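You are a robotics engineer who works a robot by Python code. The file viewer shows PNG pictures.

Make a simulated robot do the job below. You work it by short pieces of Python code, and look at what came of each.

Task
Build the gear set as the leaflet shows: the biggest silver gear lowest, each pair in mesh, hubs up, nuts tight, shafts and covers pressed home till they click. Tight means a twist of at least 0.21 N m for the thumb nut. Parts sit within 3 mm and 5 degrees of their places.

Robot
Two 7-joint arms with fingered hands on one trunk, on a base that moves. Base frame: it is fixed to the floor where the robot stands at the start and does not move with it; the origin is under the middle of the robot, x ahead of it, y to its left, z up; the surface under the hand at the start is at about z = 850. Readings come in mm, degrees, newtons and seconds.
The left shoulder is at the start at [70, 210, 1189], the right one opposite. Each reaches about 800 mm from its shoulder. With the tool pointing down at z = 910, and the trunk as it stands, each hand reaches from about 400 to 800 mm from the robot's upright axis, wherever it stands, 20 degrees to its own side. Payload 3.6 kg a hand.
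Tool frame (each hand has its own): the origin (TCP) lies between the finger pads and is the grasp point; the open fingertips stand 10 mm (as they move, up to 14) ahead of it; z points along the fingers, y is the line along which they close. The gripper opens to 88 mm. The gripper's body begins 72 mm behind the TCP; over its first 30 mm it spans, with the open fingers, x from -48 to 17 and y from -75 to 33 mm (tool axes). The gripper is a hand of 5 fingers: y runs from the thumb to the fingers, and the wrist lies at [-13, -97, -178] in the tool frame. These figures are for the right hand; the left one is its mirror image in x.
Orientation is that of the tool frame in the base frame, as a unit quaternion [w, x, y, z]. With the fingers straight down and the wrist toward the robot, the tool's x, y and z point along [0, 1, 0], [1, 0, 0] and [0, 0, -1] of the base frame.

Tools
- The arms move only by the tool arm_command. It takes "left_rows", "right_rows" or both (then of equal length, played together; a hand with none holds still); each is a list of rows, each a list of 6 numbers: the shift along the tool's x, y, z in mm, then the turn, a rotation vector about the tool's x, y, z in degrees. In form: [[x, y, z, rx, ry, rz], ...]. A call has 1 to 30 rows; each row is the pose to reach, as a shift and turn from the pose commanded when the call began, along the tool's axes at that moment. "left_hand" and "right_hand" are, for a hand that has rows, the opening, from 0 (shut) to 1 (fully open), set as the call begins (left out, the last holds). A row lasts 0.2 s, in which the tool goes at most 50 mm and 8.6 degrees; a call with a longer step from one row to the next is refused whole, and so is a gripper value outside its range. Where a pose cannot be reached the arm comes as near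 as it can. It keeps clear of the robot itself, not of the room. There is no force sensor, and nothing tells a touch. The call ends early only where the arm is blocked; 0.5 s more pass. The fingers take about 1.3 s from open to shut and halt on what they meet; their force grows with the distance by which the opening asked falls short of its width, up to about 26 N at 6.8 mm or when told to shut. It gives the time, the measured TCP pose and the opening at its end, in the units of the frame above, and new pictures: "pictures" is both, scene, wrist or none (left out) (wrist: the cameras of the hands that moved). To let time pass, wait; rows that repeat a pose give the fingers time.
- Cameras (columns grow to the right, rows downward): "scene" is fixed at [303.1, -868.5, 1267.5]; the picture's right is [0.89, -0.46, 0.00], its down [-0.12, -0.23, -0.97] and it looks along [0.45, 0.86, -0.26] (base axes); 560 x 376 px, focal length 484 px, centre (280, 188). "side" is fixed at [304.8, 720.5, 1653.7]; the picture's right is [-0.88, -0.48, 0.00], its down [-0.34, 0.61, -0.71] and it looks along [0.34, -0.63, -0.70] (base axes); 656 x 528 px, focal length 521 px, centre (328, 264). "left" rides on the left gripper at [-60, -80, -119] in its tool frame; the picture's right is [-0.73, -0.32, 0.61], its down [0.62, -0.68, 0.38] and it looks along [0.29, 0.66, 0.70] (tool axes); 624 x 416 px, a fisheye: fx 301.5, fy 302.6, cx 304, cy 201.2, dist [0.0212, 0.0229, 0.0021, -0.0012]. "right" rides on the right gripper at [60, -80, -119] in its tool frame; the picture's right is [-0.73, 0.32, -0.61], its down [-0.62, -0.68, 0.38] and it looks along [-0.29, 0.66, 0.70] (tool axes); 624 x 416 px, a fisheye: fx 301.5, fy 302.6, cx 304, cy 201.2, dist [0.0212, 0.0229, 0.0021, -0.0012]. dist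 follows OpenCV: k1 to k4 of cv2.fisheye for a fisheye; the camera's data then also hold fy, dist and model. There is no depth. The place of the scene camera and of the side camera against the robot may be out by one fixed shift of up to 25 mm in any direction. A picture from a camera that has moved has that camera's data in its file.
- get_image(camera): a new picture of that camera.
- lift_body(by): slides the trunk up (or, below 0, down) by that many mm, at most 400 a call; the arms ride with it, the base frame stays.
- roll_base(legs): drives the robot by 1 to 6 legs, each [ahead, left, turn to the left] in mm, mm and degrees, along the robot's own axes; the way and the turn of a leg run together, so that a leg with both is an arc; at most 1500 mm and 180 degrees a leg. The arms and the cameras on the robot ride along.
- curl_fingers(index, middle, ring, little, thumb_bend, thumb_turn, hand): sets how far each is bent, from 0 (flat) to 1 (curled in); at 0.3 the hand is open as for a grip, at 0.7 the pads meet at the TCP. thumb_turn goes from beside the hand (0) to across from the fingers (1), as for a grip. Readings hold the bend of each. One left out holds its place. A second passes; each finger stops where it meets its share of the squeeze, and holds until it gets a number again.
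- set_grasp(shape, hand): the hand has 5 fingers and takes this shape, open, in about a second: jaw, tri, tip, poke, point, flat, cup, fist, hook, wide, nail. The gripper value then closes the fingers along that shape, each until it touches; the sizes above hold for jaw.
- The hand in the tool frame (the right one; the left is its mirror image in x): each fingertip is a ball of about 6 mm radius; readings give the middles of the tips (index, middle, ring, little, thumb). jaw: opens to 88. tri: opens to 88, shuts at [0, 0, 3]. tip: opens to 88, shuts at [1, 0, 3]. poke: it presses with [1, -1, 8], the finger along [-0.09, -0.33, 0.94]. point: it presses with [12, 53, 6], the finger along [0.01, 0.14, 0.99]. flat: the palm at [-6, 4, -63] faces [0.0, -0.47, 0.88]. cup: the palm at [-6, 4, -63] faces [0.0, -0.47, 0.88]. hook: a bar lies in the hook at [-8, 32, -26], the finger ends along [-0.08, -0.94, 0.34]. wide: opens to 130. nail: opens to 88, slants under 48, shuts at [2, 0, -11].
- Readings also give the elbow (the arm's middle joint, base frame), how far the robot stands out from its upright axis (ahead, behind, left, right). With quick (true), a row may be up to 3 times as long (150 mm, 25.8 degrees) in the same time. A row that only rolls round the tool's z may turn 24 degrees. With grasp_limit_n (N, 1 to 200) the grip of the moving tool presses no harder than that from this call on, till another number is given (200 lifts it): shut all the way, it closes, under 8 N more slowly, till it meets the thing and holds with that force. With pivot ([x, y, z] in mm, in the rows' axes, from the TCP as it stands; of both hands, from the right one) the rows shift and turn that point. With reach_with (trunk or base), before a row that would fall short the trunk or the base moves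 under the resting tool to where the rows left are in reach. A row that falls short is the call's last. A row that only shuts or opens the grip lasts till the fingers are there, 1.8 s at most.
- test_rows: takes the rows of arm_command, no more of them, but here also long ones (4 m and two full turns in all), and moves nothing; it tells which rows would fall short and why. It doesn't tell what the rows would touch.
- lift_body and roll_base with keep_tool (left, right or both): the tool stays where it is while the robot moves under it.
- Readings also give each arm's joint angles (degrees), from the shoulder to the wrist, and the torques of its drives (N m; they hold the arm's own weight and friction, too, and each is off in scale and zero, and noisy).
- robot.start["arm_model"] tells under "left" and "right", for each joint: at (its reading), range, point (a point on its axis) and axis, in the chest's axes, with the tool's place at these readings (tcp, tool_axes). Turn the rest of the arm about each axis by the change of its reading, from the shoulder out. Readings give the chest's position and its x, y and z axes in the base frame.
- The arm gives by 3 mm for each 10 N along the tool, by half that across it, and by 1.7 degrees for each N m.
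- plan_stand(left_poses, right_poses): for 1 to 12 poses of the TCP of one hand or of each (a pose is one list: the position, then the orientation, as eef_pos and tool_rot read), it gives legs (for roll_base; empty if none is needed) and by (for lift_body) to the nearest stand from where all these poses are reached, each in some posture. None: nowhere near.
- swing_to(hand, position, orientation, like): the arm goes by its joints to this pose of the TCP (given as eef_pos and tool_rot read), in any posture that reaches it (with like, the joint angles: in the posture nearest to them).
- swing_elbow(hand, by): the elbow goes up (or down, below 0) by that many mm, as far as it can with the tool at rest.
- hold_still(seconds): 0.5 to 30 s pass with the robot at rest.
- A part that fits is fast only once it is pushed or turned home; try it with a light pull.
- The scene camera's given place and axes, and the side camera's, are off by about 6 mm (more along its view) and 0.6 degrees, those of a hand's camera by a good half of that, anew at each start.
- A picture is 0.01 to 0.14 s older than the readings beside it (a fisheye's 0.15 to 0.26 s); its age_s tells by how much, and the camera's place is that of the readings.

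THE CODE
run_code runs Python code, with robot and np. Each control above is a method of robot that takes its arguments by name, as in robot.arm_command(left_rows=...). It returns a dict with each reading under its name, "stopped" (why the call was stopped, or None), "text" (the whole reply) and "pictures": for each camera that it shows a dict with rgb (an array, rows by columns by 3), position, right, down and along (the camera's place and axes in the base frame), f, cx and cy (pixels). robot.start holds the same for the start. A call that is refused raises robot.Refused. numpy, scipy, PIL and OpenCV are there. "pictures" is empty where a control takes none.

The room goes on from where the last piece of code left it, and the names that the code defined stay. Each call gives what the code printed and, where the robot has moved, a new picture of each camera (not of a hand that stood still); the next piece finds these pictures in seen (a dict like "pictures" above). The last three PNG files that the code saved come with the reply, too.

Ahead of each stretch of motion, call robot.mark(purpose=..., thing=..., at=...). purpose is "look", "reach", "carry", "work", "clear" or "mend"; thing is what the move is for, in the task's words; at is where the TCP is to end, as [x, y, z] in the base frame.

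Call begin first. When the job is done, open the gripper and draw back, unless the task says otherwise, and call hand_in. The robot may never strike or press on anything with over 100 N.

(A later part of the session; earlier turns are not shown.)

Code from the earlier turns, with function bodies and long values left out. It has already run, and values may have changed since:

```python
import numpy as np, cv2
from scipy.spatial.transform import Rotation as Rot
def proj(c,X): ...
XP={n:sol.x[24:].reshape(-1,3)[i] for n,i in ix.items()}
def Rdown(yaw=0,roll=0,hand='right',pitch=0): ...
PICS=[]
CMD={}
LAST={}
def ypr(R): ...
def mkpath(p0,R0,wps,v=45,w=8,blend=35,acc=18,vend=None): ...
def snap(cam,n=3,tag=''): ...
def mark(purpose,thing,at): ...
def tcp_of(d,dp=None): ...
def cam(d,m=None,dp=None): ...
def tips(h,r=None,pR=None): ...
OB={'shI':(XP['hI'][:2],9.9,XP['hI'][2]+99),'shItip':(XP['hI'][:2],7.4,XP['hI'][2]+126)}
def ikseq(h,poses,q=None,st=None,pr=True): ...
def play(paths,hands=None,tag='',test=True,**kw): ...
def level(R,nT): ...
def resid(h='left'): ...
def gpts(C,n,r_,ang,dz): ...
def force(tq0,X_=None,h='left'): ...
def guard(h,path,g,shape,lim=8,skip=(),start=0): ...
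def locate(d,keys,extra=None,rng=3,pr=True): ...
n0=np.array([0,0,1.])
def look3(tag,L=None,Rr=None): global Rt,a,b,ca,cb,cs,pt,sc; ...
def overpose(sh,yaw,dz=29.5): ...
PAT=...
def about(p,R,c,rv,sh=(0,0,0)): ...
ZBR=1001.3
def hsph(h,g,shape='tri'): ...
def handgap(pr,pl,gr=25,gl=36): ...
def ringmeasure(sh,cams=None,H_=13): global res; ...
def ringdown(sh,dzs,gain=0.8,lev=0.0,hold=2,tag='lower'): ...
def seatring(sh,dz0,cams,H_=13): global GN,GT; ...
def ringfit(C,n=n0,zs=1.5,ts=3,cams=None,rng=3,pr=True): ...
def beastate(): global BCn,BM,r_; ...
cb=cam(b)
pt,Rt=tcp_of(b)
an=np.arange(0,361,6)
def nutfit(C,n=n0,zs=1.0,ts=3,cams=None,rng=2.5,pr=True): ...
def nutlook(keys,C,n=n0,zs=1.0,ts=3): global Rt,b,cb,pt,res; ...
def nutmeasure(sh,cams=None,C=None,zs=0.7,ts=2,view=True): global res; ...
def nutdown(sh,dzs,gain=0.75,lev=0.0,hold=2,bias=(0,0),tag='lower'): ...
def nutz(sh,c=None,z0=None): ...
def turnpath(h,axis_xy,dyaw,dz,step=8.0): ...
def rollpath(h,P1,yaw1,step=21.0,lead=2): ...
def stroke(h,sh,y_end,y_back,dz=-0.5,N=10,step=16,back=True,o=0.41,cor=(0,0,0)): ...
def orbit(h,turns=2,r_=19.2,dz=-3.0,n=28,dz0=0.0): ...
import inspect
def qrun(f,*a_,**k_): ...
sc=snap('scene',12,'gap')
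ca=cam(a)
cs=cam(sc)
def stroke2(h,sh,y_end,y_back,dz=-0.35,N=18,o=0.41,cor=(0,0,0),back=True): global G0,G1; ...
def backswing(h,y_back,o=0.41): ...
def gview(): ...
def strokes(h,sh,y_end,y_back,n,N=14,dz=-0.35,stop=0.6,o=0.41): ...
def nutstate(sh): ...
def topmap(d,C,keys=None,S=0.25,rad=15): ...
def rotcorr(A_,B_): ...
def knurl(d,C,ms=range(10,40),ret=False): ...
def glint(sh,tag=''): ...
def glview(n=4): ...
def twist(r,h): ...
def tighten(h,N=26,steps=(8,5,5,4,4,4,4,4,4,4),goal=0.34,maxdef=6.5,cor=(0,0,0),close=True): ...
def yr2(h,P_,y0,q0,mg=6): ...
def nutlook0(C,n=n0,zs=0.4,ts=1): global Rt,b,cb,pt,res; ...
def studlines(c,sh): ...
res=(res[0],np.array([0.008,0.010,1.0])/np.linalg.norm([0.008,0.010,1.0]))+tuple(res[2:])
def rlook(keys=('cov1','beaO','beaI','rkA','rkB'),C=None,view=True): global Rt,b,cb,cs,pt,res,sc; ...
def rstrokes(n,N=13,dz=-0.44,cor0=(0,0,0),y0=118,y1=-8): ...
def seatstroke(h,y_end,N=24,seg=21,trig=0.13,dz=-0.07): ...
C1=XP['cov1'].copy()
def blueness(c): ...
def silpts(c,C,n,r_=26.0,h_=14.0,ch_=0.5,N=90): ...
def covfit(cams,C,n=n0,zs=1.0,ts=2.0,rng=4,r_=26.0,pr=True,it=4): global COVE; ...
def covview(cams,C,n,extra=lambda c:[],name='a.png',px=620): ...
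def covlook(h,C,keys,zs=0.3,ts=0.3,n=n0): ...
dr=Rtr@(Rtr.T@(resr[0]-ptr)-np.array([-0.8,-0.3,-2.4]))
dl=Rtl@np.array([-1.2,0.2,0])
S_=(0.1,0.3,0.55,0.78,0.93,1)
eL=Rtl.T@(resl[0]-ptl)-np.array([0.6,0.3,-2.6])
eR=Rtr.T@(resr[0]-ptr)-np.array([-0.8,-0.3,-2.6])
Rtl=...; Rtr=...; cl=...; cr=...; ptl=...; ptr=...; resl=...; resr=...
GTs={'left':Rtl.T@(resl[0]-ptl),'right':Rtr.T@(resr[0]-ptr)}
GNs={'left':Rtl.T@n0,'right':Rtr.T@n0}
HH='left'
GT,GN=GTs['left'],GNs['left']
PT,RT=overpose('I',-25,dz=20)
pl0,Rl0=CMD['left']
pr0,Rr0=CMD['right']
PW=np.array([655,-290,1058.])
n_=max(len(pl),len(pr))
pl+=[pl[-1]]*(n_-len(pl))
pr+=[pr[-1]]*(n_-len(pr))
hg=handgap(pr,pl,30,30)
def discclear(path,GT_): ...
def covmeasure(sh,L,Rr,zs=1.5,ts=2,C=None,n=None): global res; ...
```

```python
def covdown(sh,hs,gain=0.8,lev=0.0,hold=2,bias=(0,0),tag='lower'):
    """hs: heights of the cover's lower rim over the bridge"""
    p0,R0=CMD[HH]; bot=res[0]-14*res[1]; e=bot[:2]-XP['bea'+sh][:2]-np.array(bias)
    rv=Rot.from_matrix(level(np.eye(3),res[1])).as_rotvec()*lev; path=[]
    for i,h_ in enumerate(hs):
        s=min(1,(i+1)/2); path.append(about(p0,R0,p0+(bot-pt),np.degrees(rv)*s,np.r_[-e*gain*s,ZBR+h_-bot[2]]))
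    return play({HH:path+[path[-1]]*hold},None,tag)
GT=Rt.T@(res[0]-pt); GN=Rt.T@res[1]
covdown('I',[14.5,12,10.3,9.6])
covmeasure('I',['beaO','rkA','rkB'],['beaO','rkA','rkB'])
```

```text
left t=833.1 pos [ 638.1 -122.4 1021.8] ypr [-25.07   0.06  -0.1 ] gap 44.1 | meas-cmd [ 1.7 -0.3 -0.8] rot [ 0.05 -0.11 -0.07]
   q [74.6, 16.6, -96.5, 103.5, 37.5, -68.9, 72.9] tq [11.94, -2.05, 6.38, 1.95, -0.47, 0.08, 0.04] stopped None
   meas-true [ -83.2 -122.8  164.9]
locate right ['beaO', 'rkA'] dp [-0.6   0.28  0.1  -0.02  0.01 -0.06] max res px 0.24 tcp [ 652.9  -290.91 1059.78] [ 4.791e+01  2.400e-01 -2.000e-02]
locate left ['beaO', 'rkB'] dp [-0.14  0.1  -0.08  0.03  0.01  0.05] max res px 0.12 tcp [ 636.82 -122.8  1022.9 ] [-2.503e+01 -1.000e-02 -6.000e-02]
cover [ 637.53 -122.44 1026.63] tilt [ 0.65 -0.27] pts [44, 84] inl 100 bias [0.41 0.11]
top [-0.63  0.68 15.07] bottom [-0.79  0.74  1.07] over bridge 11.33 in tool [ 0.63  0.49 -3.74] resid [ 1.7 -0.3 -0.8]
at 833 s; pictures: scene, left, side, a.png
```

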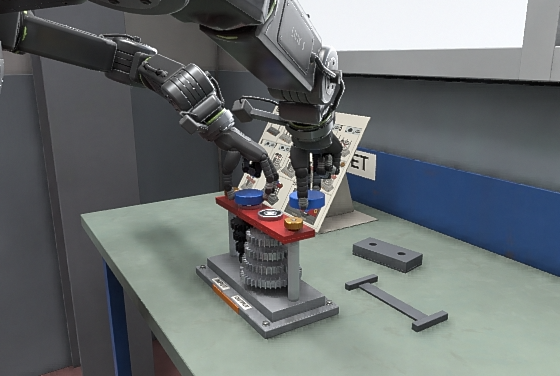

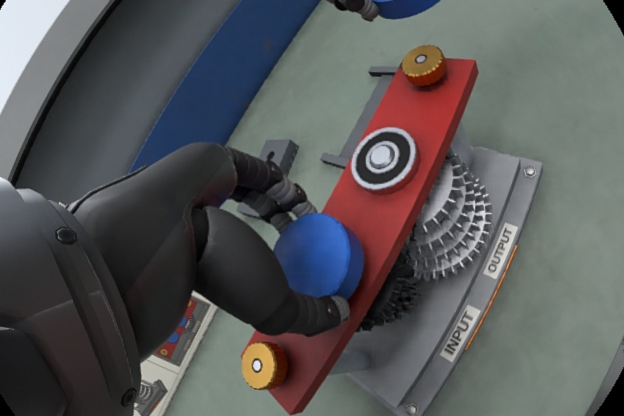

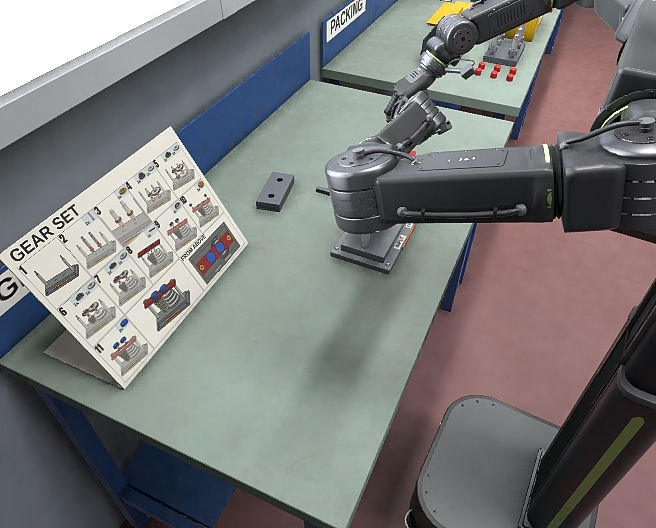

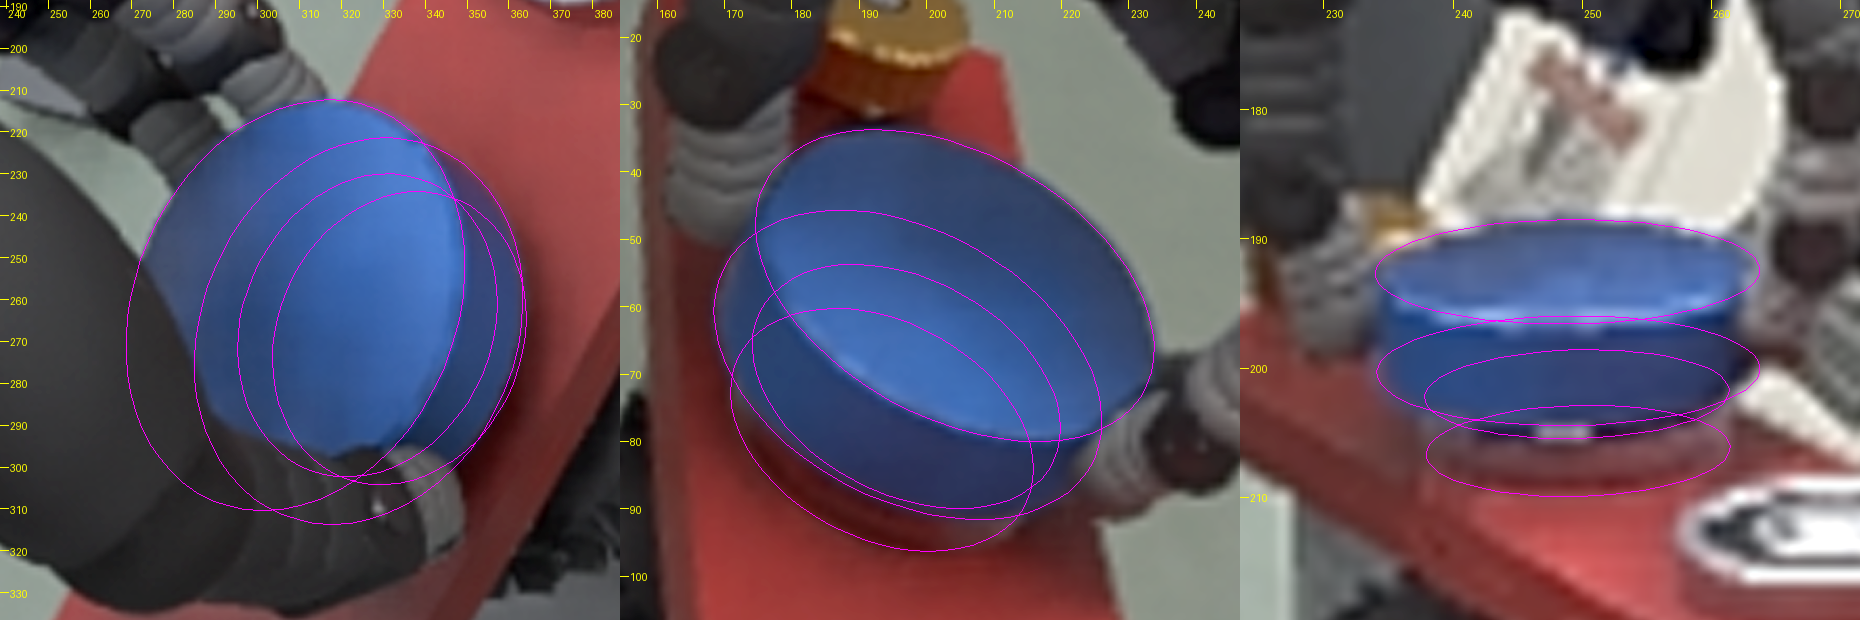

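```python
tq0=np.array(LAST['left_joint torques'])
covdown('I',[10,8.6,7.2,5.8,4.6],gain=0.7)
print(force(tq0))
covmeasure('I',['beaO','rkA','rkB'],['beaO','rkA','rkB'])
```

```text
left t=834.6 pos [ 637.2 -123.8 1018.9] ypr [-25.07  -0.13  -0.22] gap 44.2 | meas-cmd [ 0.3 -1.1  3.1] rot [-0.07  0.08 -0.07]
   q [74.1, 16.2, -96.6, 102.6, 37.1, -68.3, 72.6] tq [9.66, -1.37, 3.94, 1.35, 0.08, -0.2, -0.06] stopped None
   meas-true [ -84.3 -123.9  168.7]
[ 0.3 -0.5  5.8]
locate right ['beaO', 'rkA'] dp [-0.5   0.29  0.14 -0.02  0.   -0.07] max res px 0.25 tcp [ 652.66 -290.9  1059.88] [ 4.79e+01  2.50e-01 -2.00e-02]
locate left ['beaO', 'rkB'] dp [-0.07 -0.34  0.17  0.01 -0.03  0.04] max res px 0.12 tcp [ 637.31 -124.18 1018.62] [-25.03  -0.1   -0.2 ]
cover [ 639.06 -124.03 1022.65] tilt [ 1.45 -1.47] pts [44, 80] inl 105 bias [0.47 0.04]
top [ 0.89 -0.91 11.09] bottom [ 0.54 -0.55 -2.9 ] over bridge 7.35 in tool [ 0.86  1.52 -4.03] resid [ 0.3 -1.1  3.1]
at 835 s; pictures: scene, left, side, a.png
```

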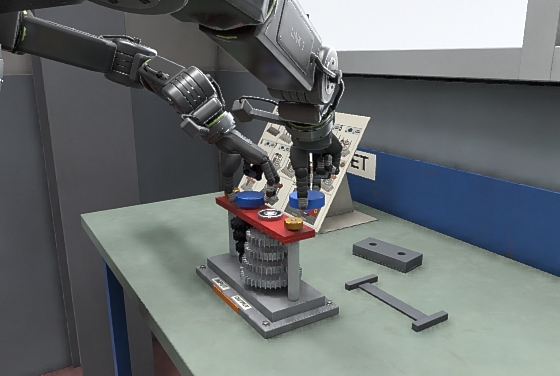

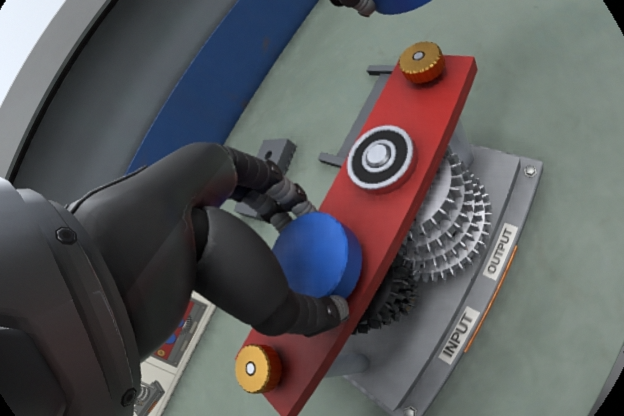

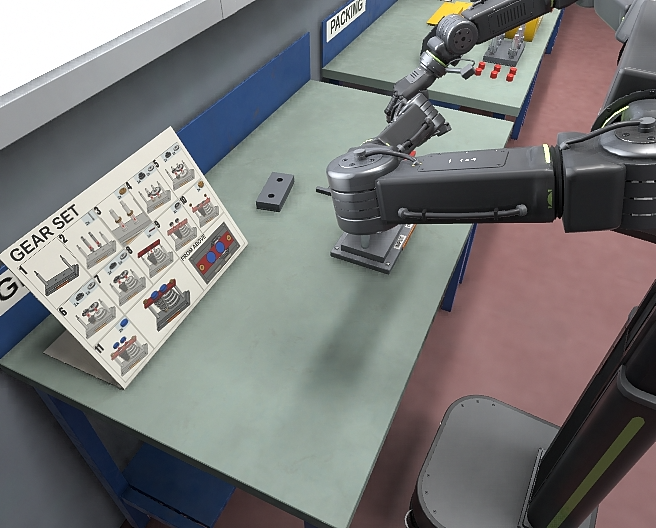

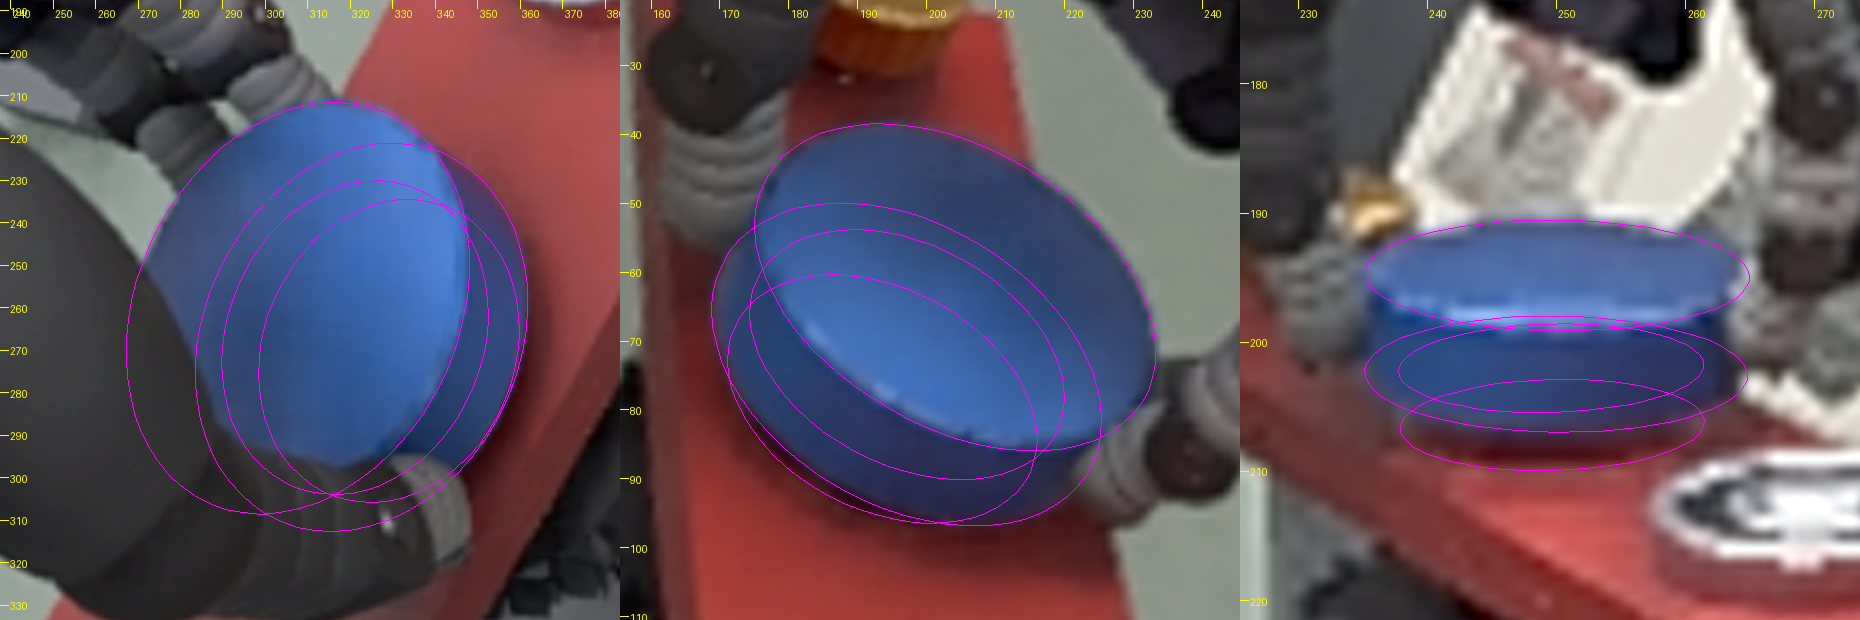

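```python
p0,R0=CMD['left']; d_=np.array([-0.75,0.75,0])
play({'left':[(p0+[0,0,2.2],R0),(p0+d_*0.6+[0,0,2.6],R0),(p0+d_+[0,0,2.4],R0),(p0+d_+[0,0,1.2],R0),(p0+d_+[0,0,0.2],R0),(p0+d_+[0,0,0.2],R0)]},None,'centre')
print(force(tq0))
covmeasure('I',['beaO','rkA','rkB'],['beaO','rkA','rkB'])
```

```text
left t=835.9 pos [ 637.  -122.3 1017.2] ypr [-25.07   0.06  -0.1 ] gap 44.2 | meas-cmd [ 0.8 -0.3  1.2] rot [ 0.05 -0.11 -0.07]
   q [73.8, 16.4, -96.7, 102.9, 36.7, -68.4, 72.8] tq [11.98, -1.88, 6.24, 1.89, -0.53, 0.11, 0.06] stopped None
   meas-true [ -83.7 -123.1  166.8]
[-0.5  0.3  0.4]
locate right ['beaO', 'rkA'] dp [-0.54  0.28  0.12 -0.02  0.   -0.07] max res px 0.25 tcp [ 652.96 -290.91 1059.85] [ 4.79e+01  2.40e-01 -2.00e-02]
locate left ['beaO', 'rkB'] dp [ 0.02 -0.42  0.2   0.01  0.01  0.04] max res px 0.11 tcp [ 637.01 -123.06 1017.47] [-2.499e+01 -1.000e-02 -1.100e-01]
cover [ 638.5  -122.82 1021.27] tilt [ 1.01 -1.05] pts [44, 81] inl 115 bias [ 0.35 -0.05]
top [0.33 0.3  9.7 ] bottom [ 0.09  0.56 -4.29] over bridge 5.97 in tool [ 0.84  1.24 -3.8 ] resid [ 0.8 -0.3  1.2]
at 836 s; pictures: scene, side, a.png
```

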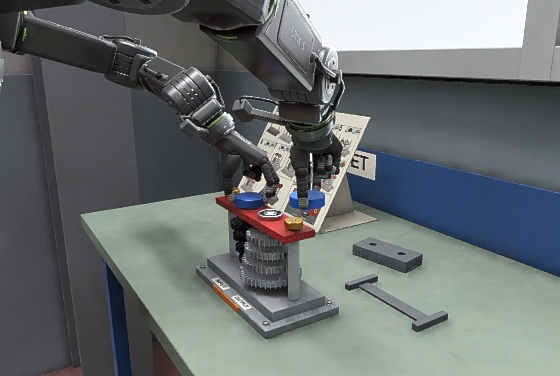

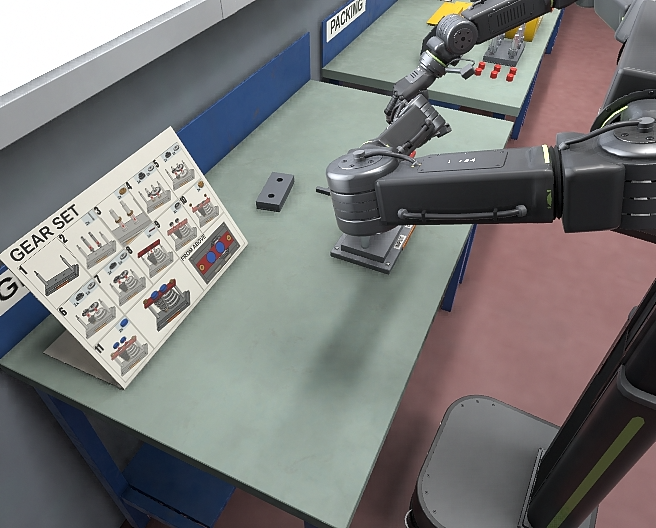

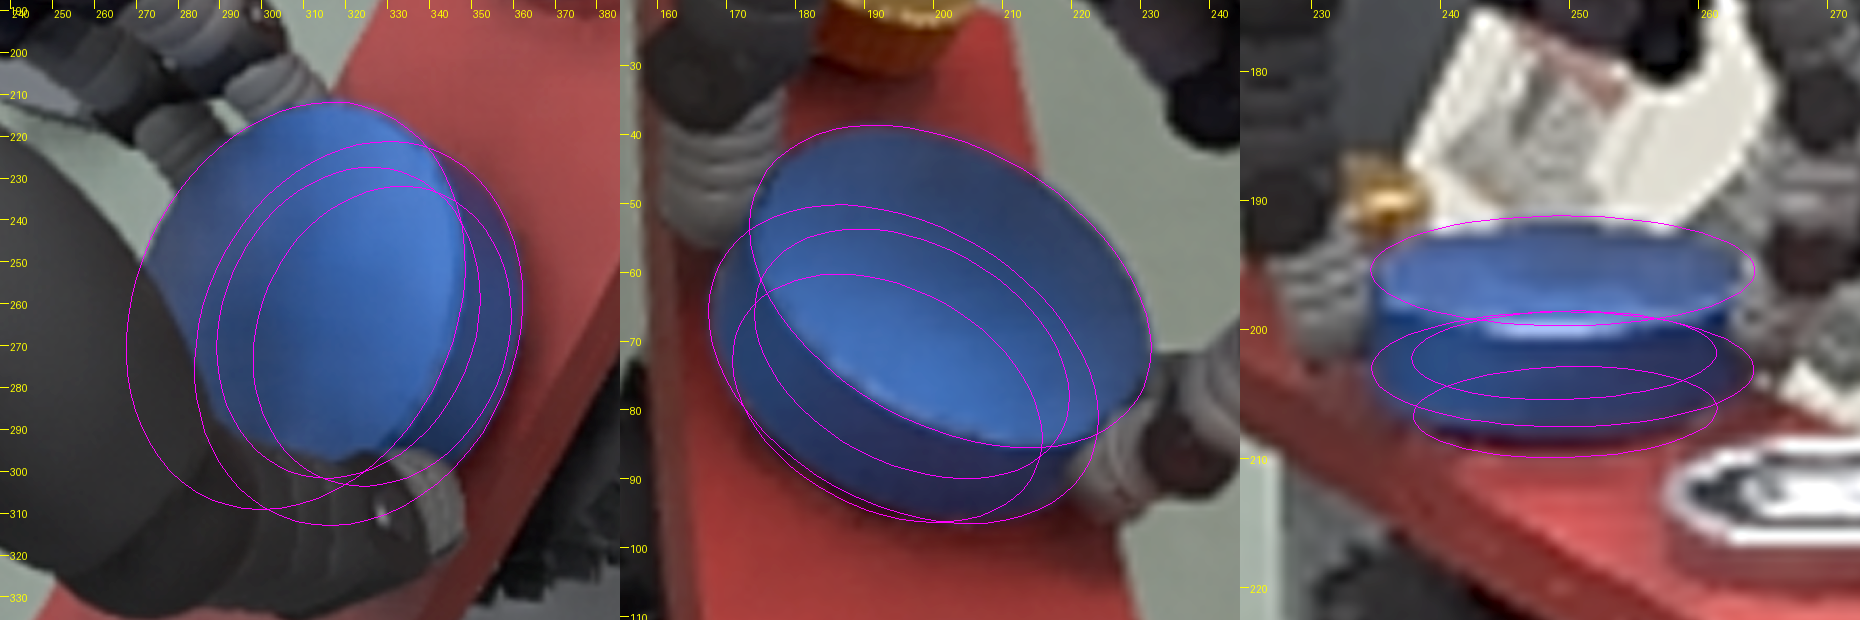

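```python
p0,R0=CMD['left']
play({'left':[(p0+[0,-0.1,-z],R0) for z in(1.2,2.6,3.8,4.6,4.6)]},None,'slide')
print(force(tq0))
covmeasure('I',['beaO','rkA','rkB'],['beaO','rkA','rkB'],C=res[0]-[0,0,3.5],n=n0,zs=2)
```

```text
left t=837.0 pos [ 637.  -122.6 1013.1] ypr [-25.07   0.06  -0.1 ] gap 44.1 | meas-cmd [ 0.8 -0.5  1.7] rot [ 0.05 -0.11 -0.07]
   q [73.4, 16.4, -96.9, 102.7, 36.1, -68.1, 73.0] tq [10.95, -0.61, 5.26, 1.84, -0.21, -0.09, 0.0] stopped None
   meas-true [ -83.5 -123.6  167.3]
[ 0.2 -1.   2.4]
locate right ['beaO', 'rkA'] dp [-0.45  0.15  0.   -0.03  0.01 -0.04] max res px 0.18 tcp [ 653.05 -291.14 1059.69] [ 4.793e+01  2.300e-01 -3.000e-02]
locate left ['beaO', 'rkB'] dp [-0.14 -0.38  0.    0.01  0.03  0.02] max res px 0.11 tcp [ 636.62 -123.45 1013.38] [-2.504e+01  2.000e-02 -1.100e-01]
cover [ 637.43 -123.62 1018.24] tilt [ 0. -0.] pts [44, 78] inl 106 bias [-0.65 -0.5 ]
top [-0.73 -0.5   6.68] bottom [-0.73 -0.5  -7.32] over bridge 2.94 in tool [ 0.19  0.81 -4.87] resid [ 0.8 -0.5  1.7]
at 837 s; pictures: scene, left, side, a.png
```

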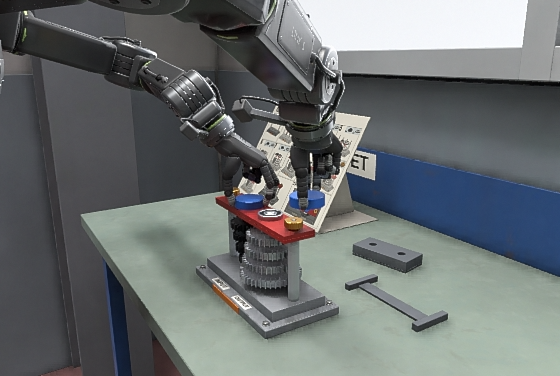

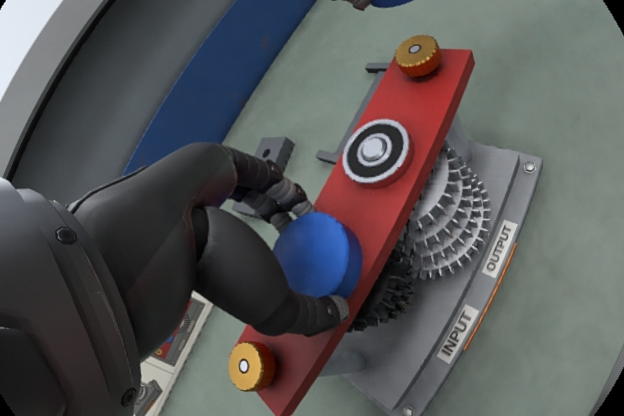

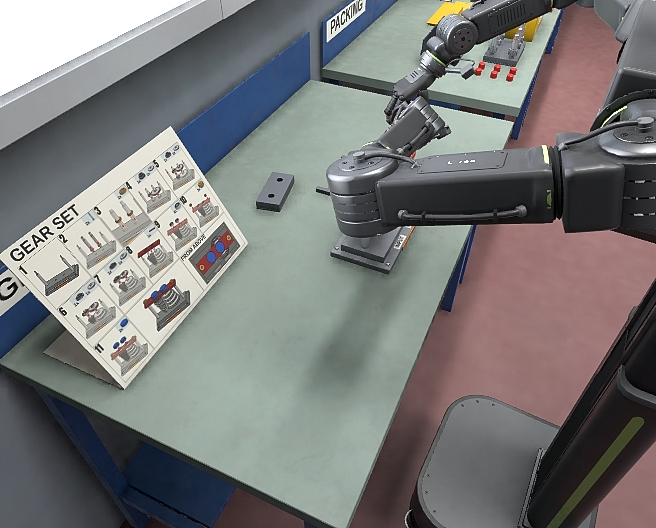

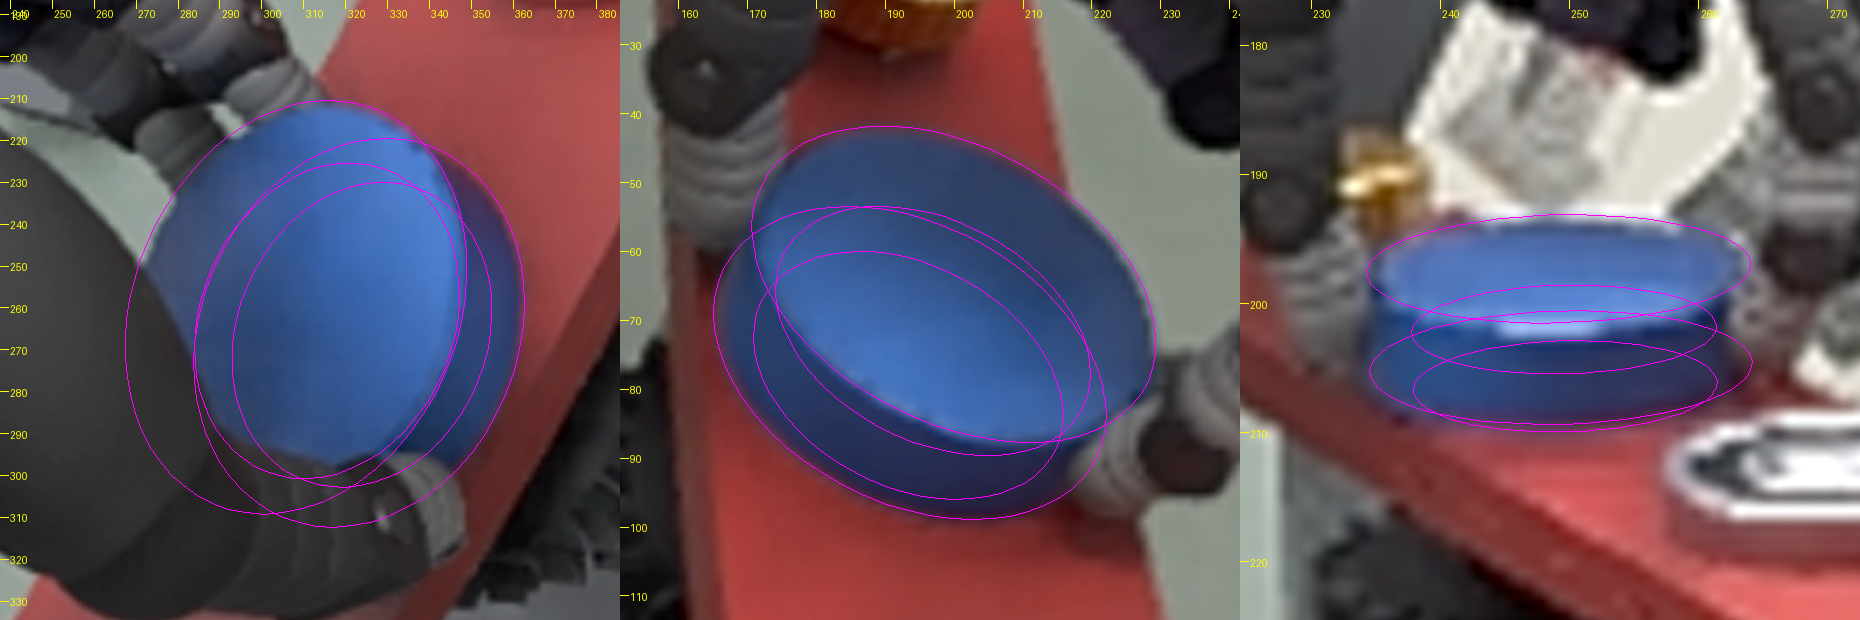

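```python
def cpts(C,n,r_,a_,dz):
    e1=np.cross([0,1.0,0],n); e1/=np.linalg.norm(e1); e2=np.cross(n,e1); t=np.radians(np.asarray(a_,float))
    return C+dz*n+r_*(np.cos(t)[:,None]*e1+np.sin(t)[:,None]*e2)
src=inspect.getsource(silpts).replace('gpts','cpts')+'\n'+inspect.getsource(covfit).replace('gpts','cpts'); exec(src,globals())
res=covfit([cb,ca],res[0],n0,zs=2,ts=2); print('over bridge',res[0][2]-14-ZBR)
mark('work','blue cover on the INPUT bearing',[637,-123,1008])
p0,R0=CMD['left']
play({'left':[(p0,R0)]*2},{'left':0.0},'firm',grasp_limit_n=23)
play({'left':[(p0+[0,0,-z],R0) for z in(1.2,2.6,4.0,5.2,6.0,6.0)]},None,'press')
print(force(tq0),LAST['left_fingertips'])
covmeasure('I',['beaO','rkA','rkB'],['beaO','rkA','rkB'],C=res[0]-[0,0,1],n=n0,zs=2)
```

```text
cover [ 637.78 -123.39 1018.03] tilt [1.35 0.07] pts [45, 79] inl 111 bias [-0.15 -0.31]
over bridge 2.7267768286822047
left t=837.8 pos [ 636.9 -122.3 1012.8] ypr [-25.07   0.06  -0.1 ] gap 39.7 | meas-cmd [ 0.7 -0.2  1.4] rot [ 0.05 -0.11 -0.07]
   q [73.4, 16.5, -96.9, 102.7, 36.1, -68.1, 72.9] tq [11.35, -0.56, 5.06, 1.8, -0.08, -0.31, -0.02] stopped None
   meas-true [ -83.6 -123.3  167. ]
left t=839.0 pos [ 636.9 -124.  1012. ] ypr [-25.16   0.12  -0.19] gap 39.2 | meas-cmd [ 0.7 -1.9  6.6] rot [-0.04 -0.17 -0.16]
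   q [73.1, 16.3, -96.9, 102.3, 35.8, -67.7, 72.9] tq [7.52, -0.88, 2.22, 1.19, 0.63, -0.5, -0.11] stopped None
   meas-true [ -83.3 -125.3  172.1]
[ 1.5 -1.4  9.8] [[-7.9, 27.4, 3.1], [7.0, 27.7, 3.0], [21.5, -4.4, -54.9], [31.1, -4.9, -58.6], [-0.7, -27.5, 1.6]]
locate right ['beaO', 'rkA'] dp [-0.14 -0.56 -0.2  -0.08 -0.02 -0.1 ] max res px 0.25 tcp [ 652.23 -290.81 1060.01] [ 4.786e+01  2.800e-01 -3.000e-02]
locate left ['beaO', 'rkB'] dp [-0.51  0.48 -0.41  0.06 -0.02  0.07] max res px 0.16 tcp [ 636.68 -123.77 1011.54] [-25.09   0.12  -0.15]
cover [ 638.32 -123.88 1016.78] tilt [0.68 0.07] pts [44, 75] inl 105 bias [-0.4  -0.44]
top [ 0.16 -0.76  5.22] bottom [-0.01 -0.78 -8.78] over bridge 1.48 in tool [ 0.59  1.54 -5.24] resid [ 0.7 -1.9  6.6]
at 839 s; pictures: scene, left, side, a.png
```

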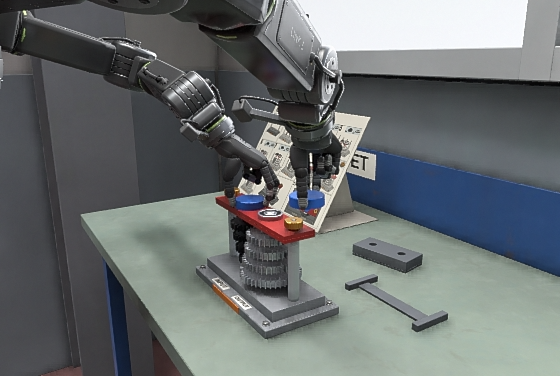

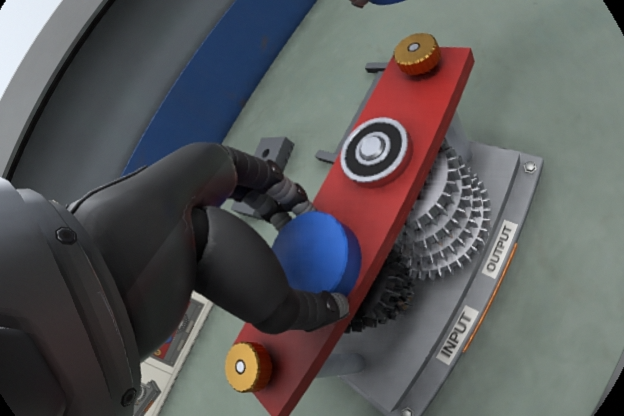

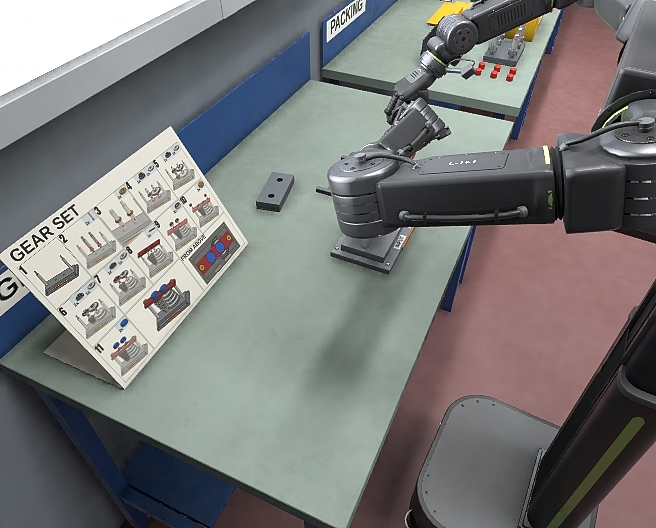

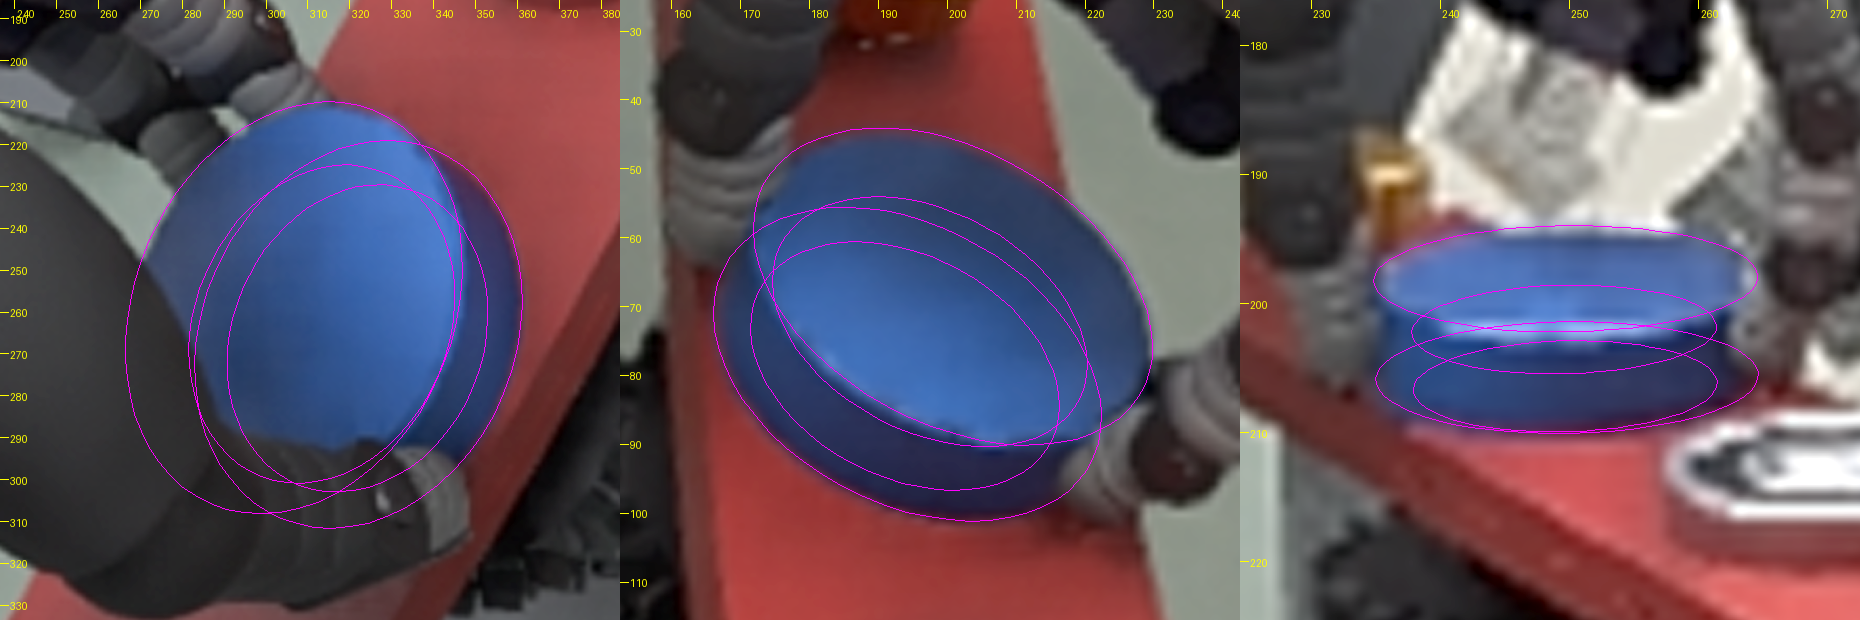

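```python
p0,R0=CMD['left']
play({'left':[(p0+[0,0.3,-z],R0) for z in(1.3,2.7,4.0,4.0)]},None,'press')
print(force(tq0),LAST['left_fingertips'])
covmeasure('I',['beaO','rkA','rkB'],['beaO','rkA','rkB'],C=res[0]-[0,0,0.7],n=n0,zs=2)
```

```text
left t=839.9 pos [ 638.2 -123.9 1010. ] ypr [-25.16   0.28  -0.23] gap 39.2 | meas-cmd [ 2.  -2.1  8.6] rot [-0.08 -0.33 -0.16]
   q [72.9, 16.3, -96.9, 102.0, 35.6, -67.5, 72.8] tq [4.54, -0.72, -0.08, 0.68, 1.09, -0.59, -0.18] stopped None
   meas-true [ -81.8 -125.7  174.1]
[ 0.9 -0.2 16.9] [[-7.9, 27.4, 3.1], [7.4, 27.5, 1.9], [21.5, -4.4, -54.9], [31.1, -4.9, -58.6], [-0.7, -27.5, 1.6]]
locate right ['beaO', 'rkA'] dp [-0.33 -0.22 -0.18 -0.06  0.01 -0.06] max res px 0.23 tcp [ 651.95 -290.74 1060.23] [ 4.79e+01  3.20e-01 -4.00e-02]
locate left ['beaO', 'rkB'] dp [-0.11  0.06 -0.06  0.03  0.01  0.05] max res px 0.13 tcp [ 637.34 -124.12 1010.18] [-25.05   0.27  -0.22]
cover [ 638.   -124.22 1017.16] tilt [0.48 0.18] pts [44, 79] inl 107 bias [-0.7  -0.49]
top [-0.16 -1.1   5.59] bottom [-0.28 -1.15 -8.41] over bridge 1.86 in tool [ 0.18  0.68 -6.97] resid [ 2.  -2.1  8.6]
at 840 s; pictures: scene, side, a.png
```

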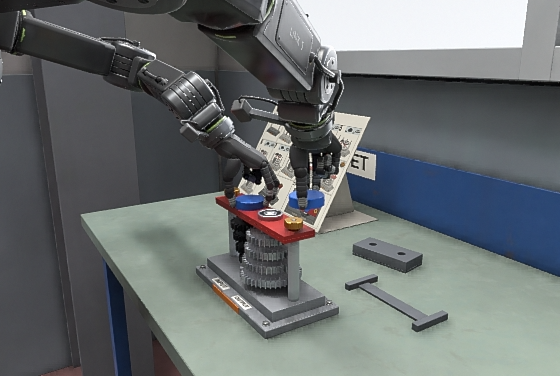

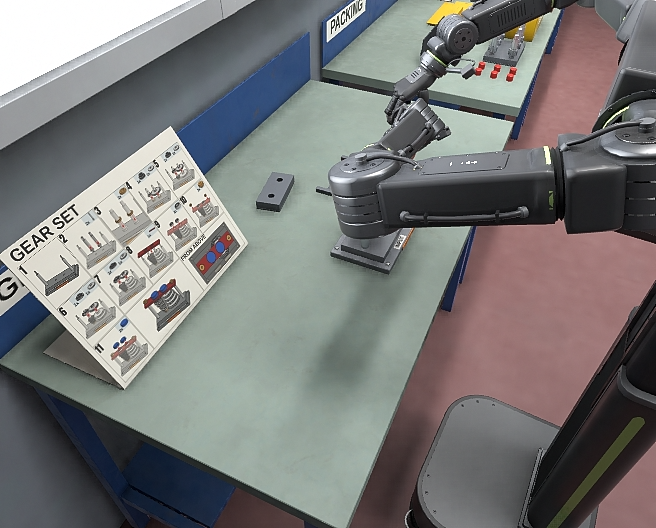

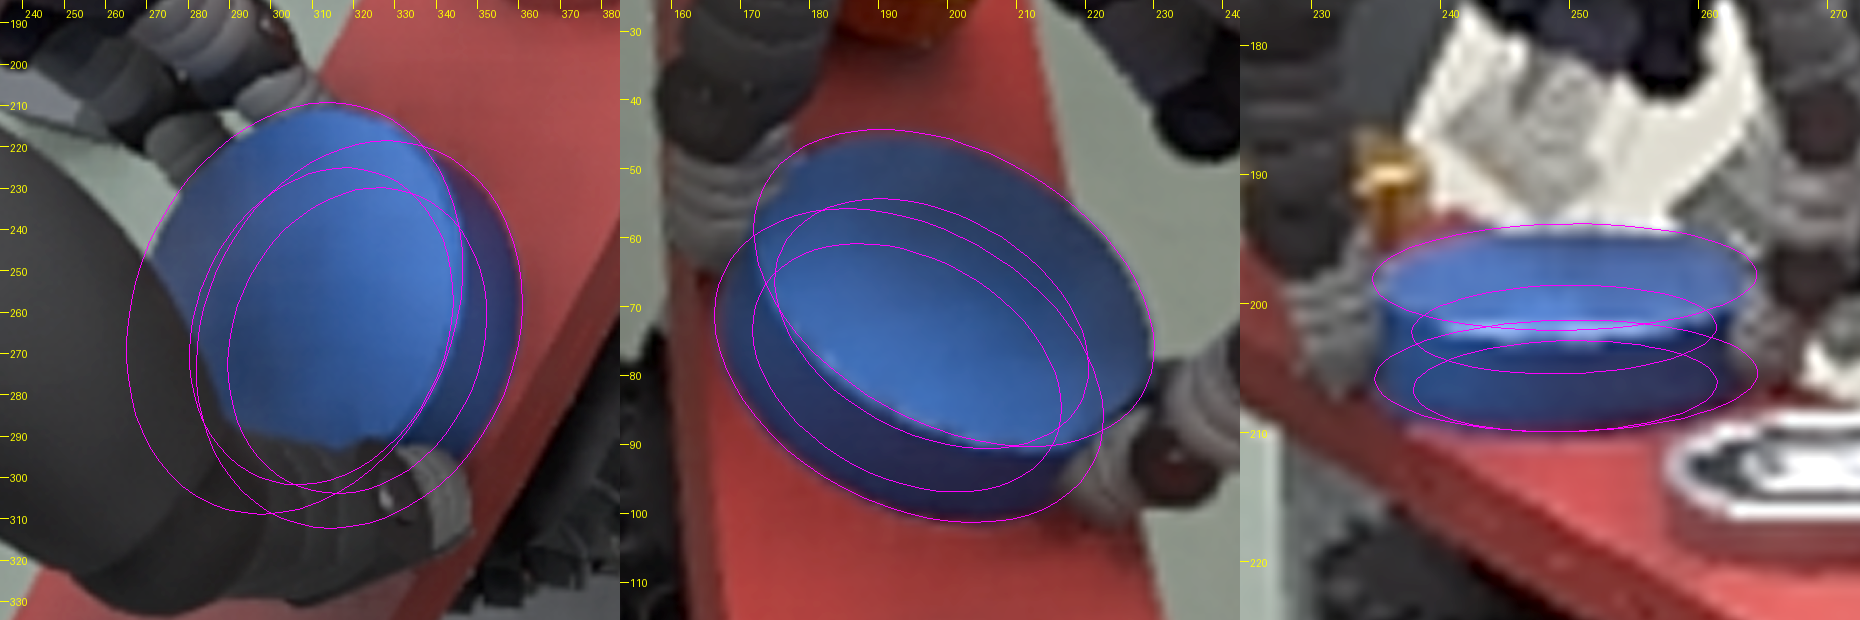

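```python
def topedge(d,C,xs=(-4,5)):
    """row of the cover's far top edge in the fixed scene camera (blueness half-level)"""
    c=cam(d); B_=blueness(c); u=proj(c,C); x=int(round(u[0])); col=B_[:,x+xs[0]:x+xs[1]].mean(1); y=int(u[1])
    A_=np.array(c['rgb'],float).mean(2)[:,x+xs[0]:x+xs[1]].mean(1)
    seg=A_[y-9:y+1]; g=-np.diff(seg); j=g.argmax(); w=np.clip(g[max(j-1,0):j+2],0,None); return round(float(y-9+0.5+(w*np.arange(max(j-1,0),max(j-1,0)+len(w))).sum()/w.sum()),2)
sq=[d for d in PICS if d['cam']=='scene' and d['tag']=='cov']
for d,h_ in zip(sq,[16.7,11,7.3,6,2.7,1.0,1.0]): print(d['r']['time'],h_,topedge(d,np.r_[XP['beaI'][:2],ZBR+14+h_]),d['r']['left_eef_pos'][2])
print(proj(cs,np.r_[XP['beaI'][:2],1016])-proj(cs,np.r_[XP['beaI'][:2],1015]))
p0,R0=CMD['left']
play({'left':[(p0+[0,-0.2,z],R0) for z in(3,6.5,9.5,11.5,12.5,12.5)]},None,'pull')
print(force(tq0),LAST['left_fingertips'])
covmeasure('I',['beaO','rkA','rkB'],['beaO','rkA','rkB'],C=res[0]-[0,0,0.7],n=n0,zs=2)
print(topedge(sc,np.r_[XP['beaI'][:2],ZBR+15]))
```

```text
831.9 16.7 185.5 1029.1
833.1 11 188.47 1021.8
834.6 7.3 190.41 1018.9
835.9 6 191.6 1017.2
837.0 2.7 193.5 1013.1
839.0 1.0 194.33 1012.0
839.9 1.0 194.33 1010.0
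[-0.01218814 -0.54659971]
left t=841.2 pos [ 637.6 -122.8 1012.3] ypr [-25.07  -0.19  -0.12] gap 38.9 | meas-cmd [ 1.4 -0.8 -1.6] rot [ 0.03  0.14 -0.07]
   q [73.2, 16.5, -96.6, 102.8, 36.1, -68.4, 72.8] tq [13.25, -1.7, 7.17, 2.42, -0.43, -0.18, 0.0] stopped None
   meas-true [ -83.  -123.7  164. ]
[ 2.1 -2.7 -4.4] [[-7.9, 27.4, 3.1], [7.3, 28.2, 3.9], [21.5, -4.4, -54.9], [31.1, -4.9, -58.6], [-0.7, -27.5, 1.6]]
locate right ['beaO', 'rkA'] dp [-0.7  -0.34 -0.45 -0.05 -0.   -0.  ] max res px 0.18 tcp [ 653.73 -291.16 1059.36] [47.94  0.22 -0.06]
locate left ['beaO', 'rkB'] dp [-0.78 -0.08 -0.29  0.04 -0.03  0.04] max res px 0.16 tcp [ 636.81 -123.52 1012.54] [-2.507e+01 -1.000e-01 -1.000e-02]
cover [ 638.63 -123.69 1016.43] tilt [1.   0.59] pts [43, 72] inl 108 bias [-0.19 -0.28]
top [ 0.47 -0.58  4.87] bottom [ 0.22 -0.72 -9.13] over bridge 1.13 in tool [ 0.61  1.72 -3.89] resid [ 1.4 -0.8 -1.6]
194.3
at 841 s; pictures: scene, side, a.png
```

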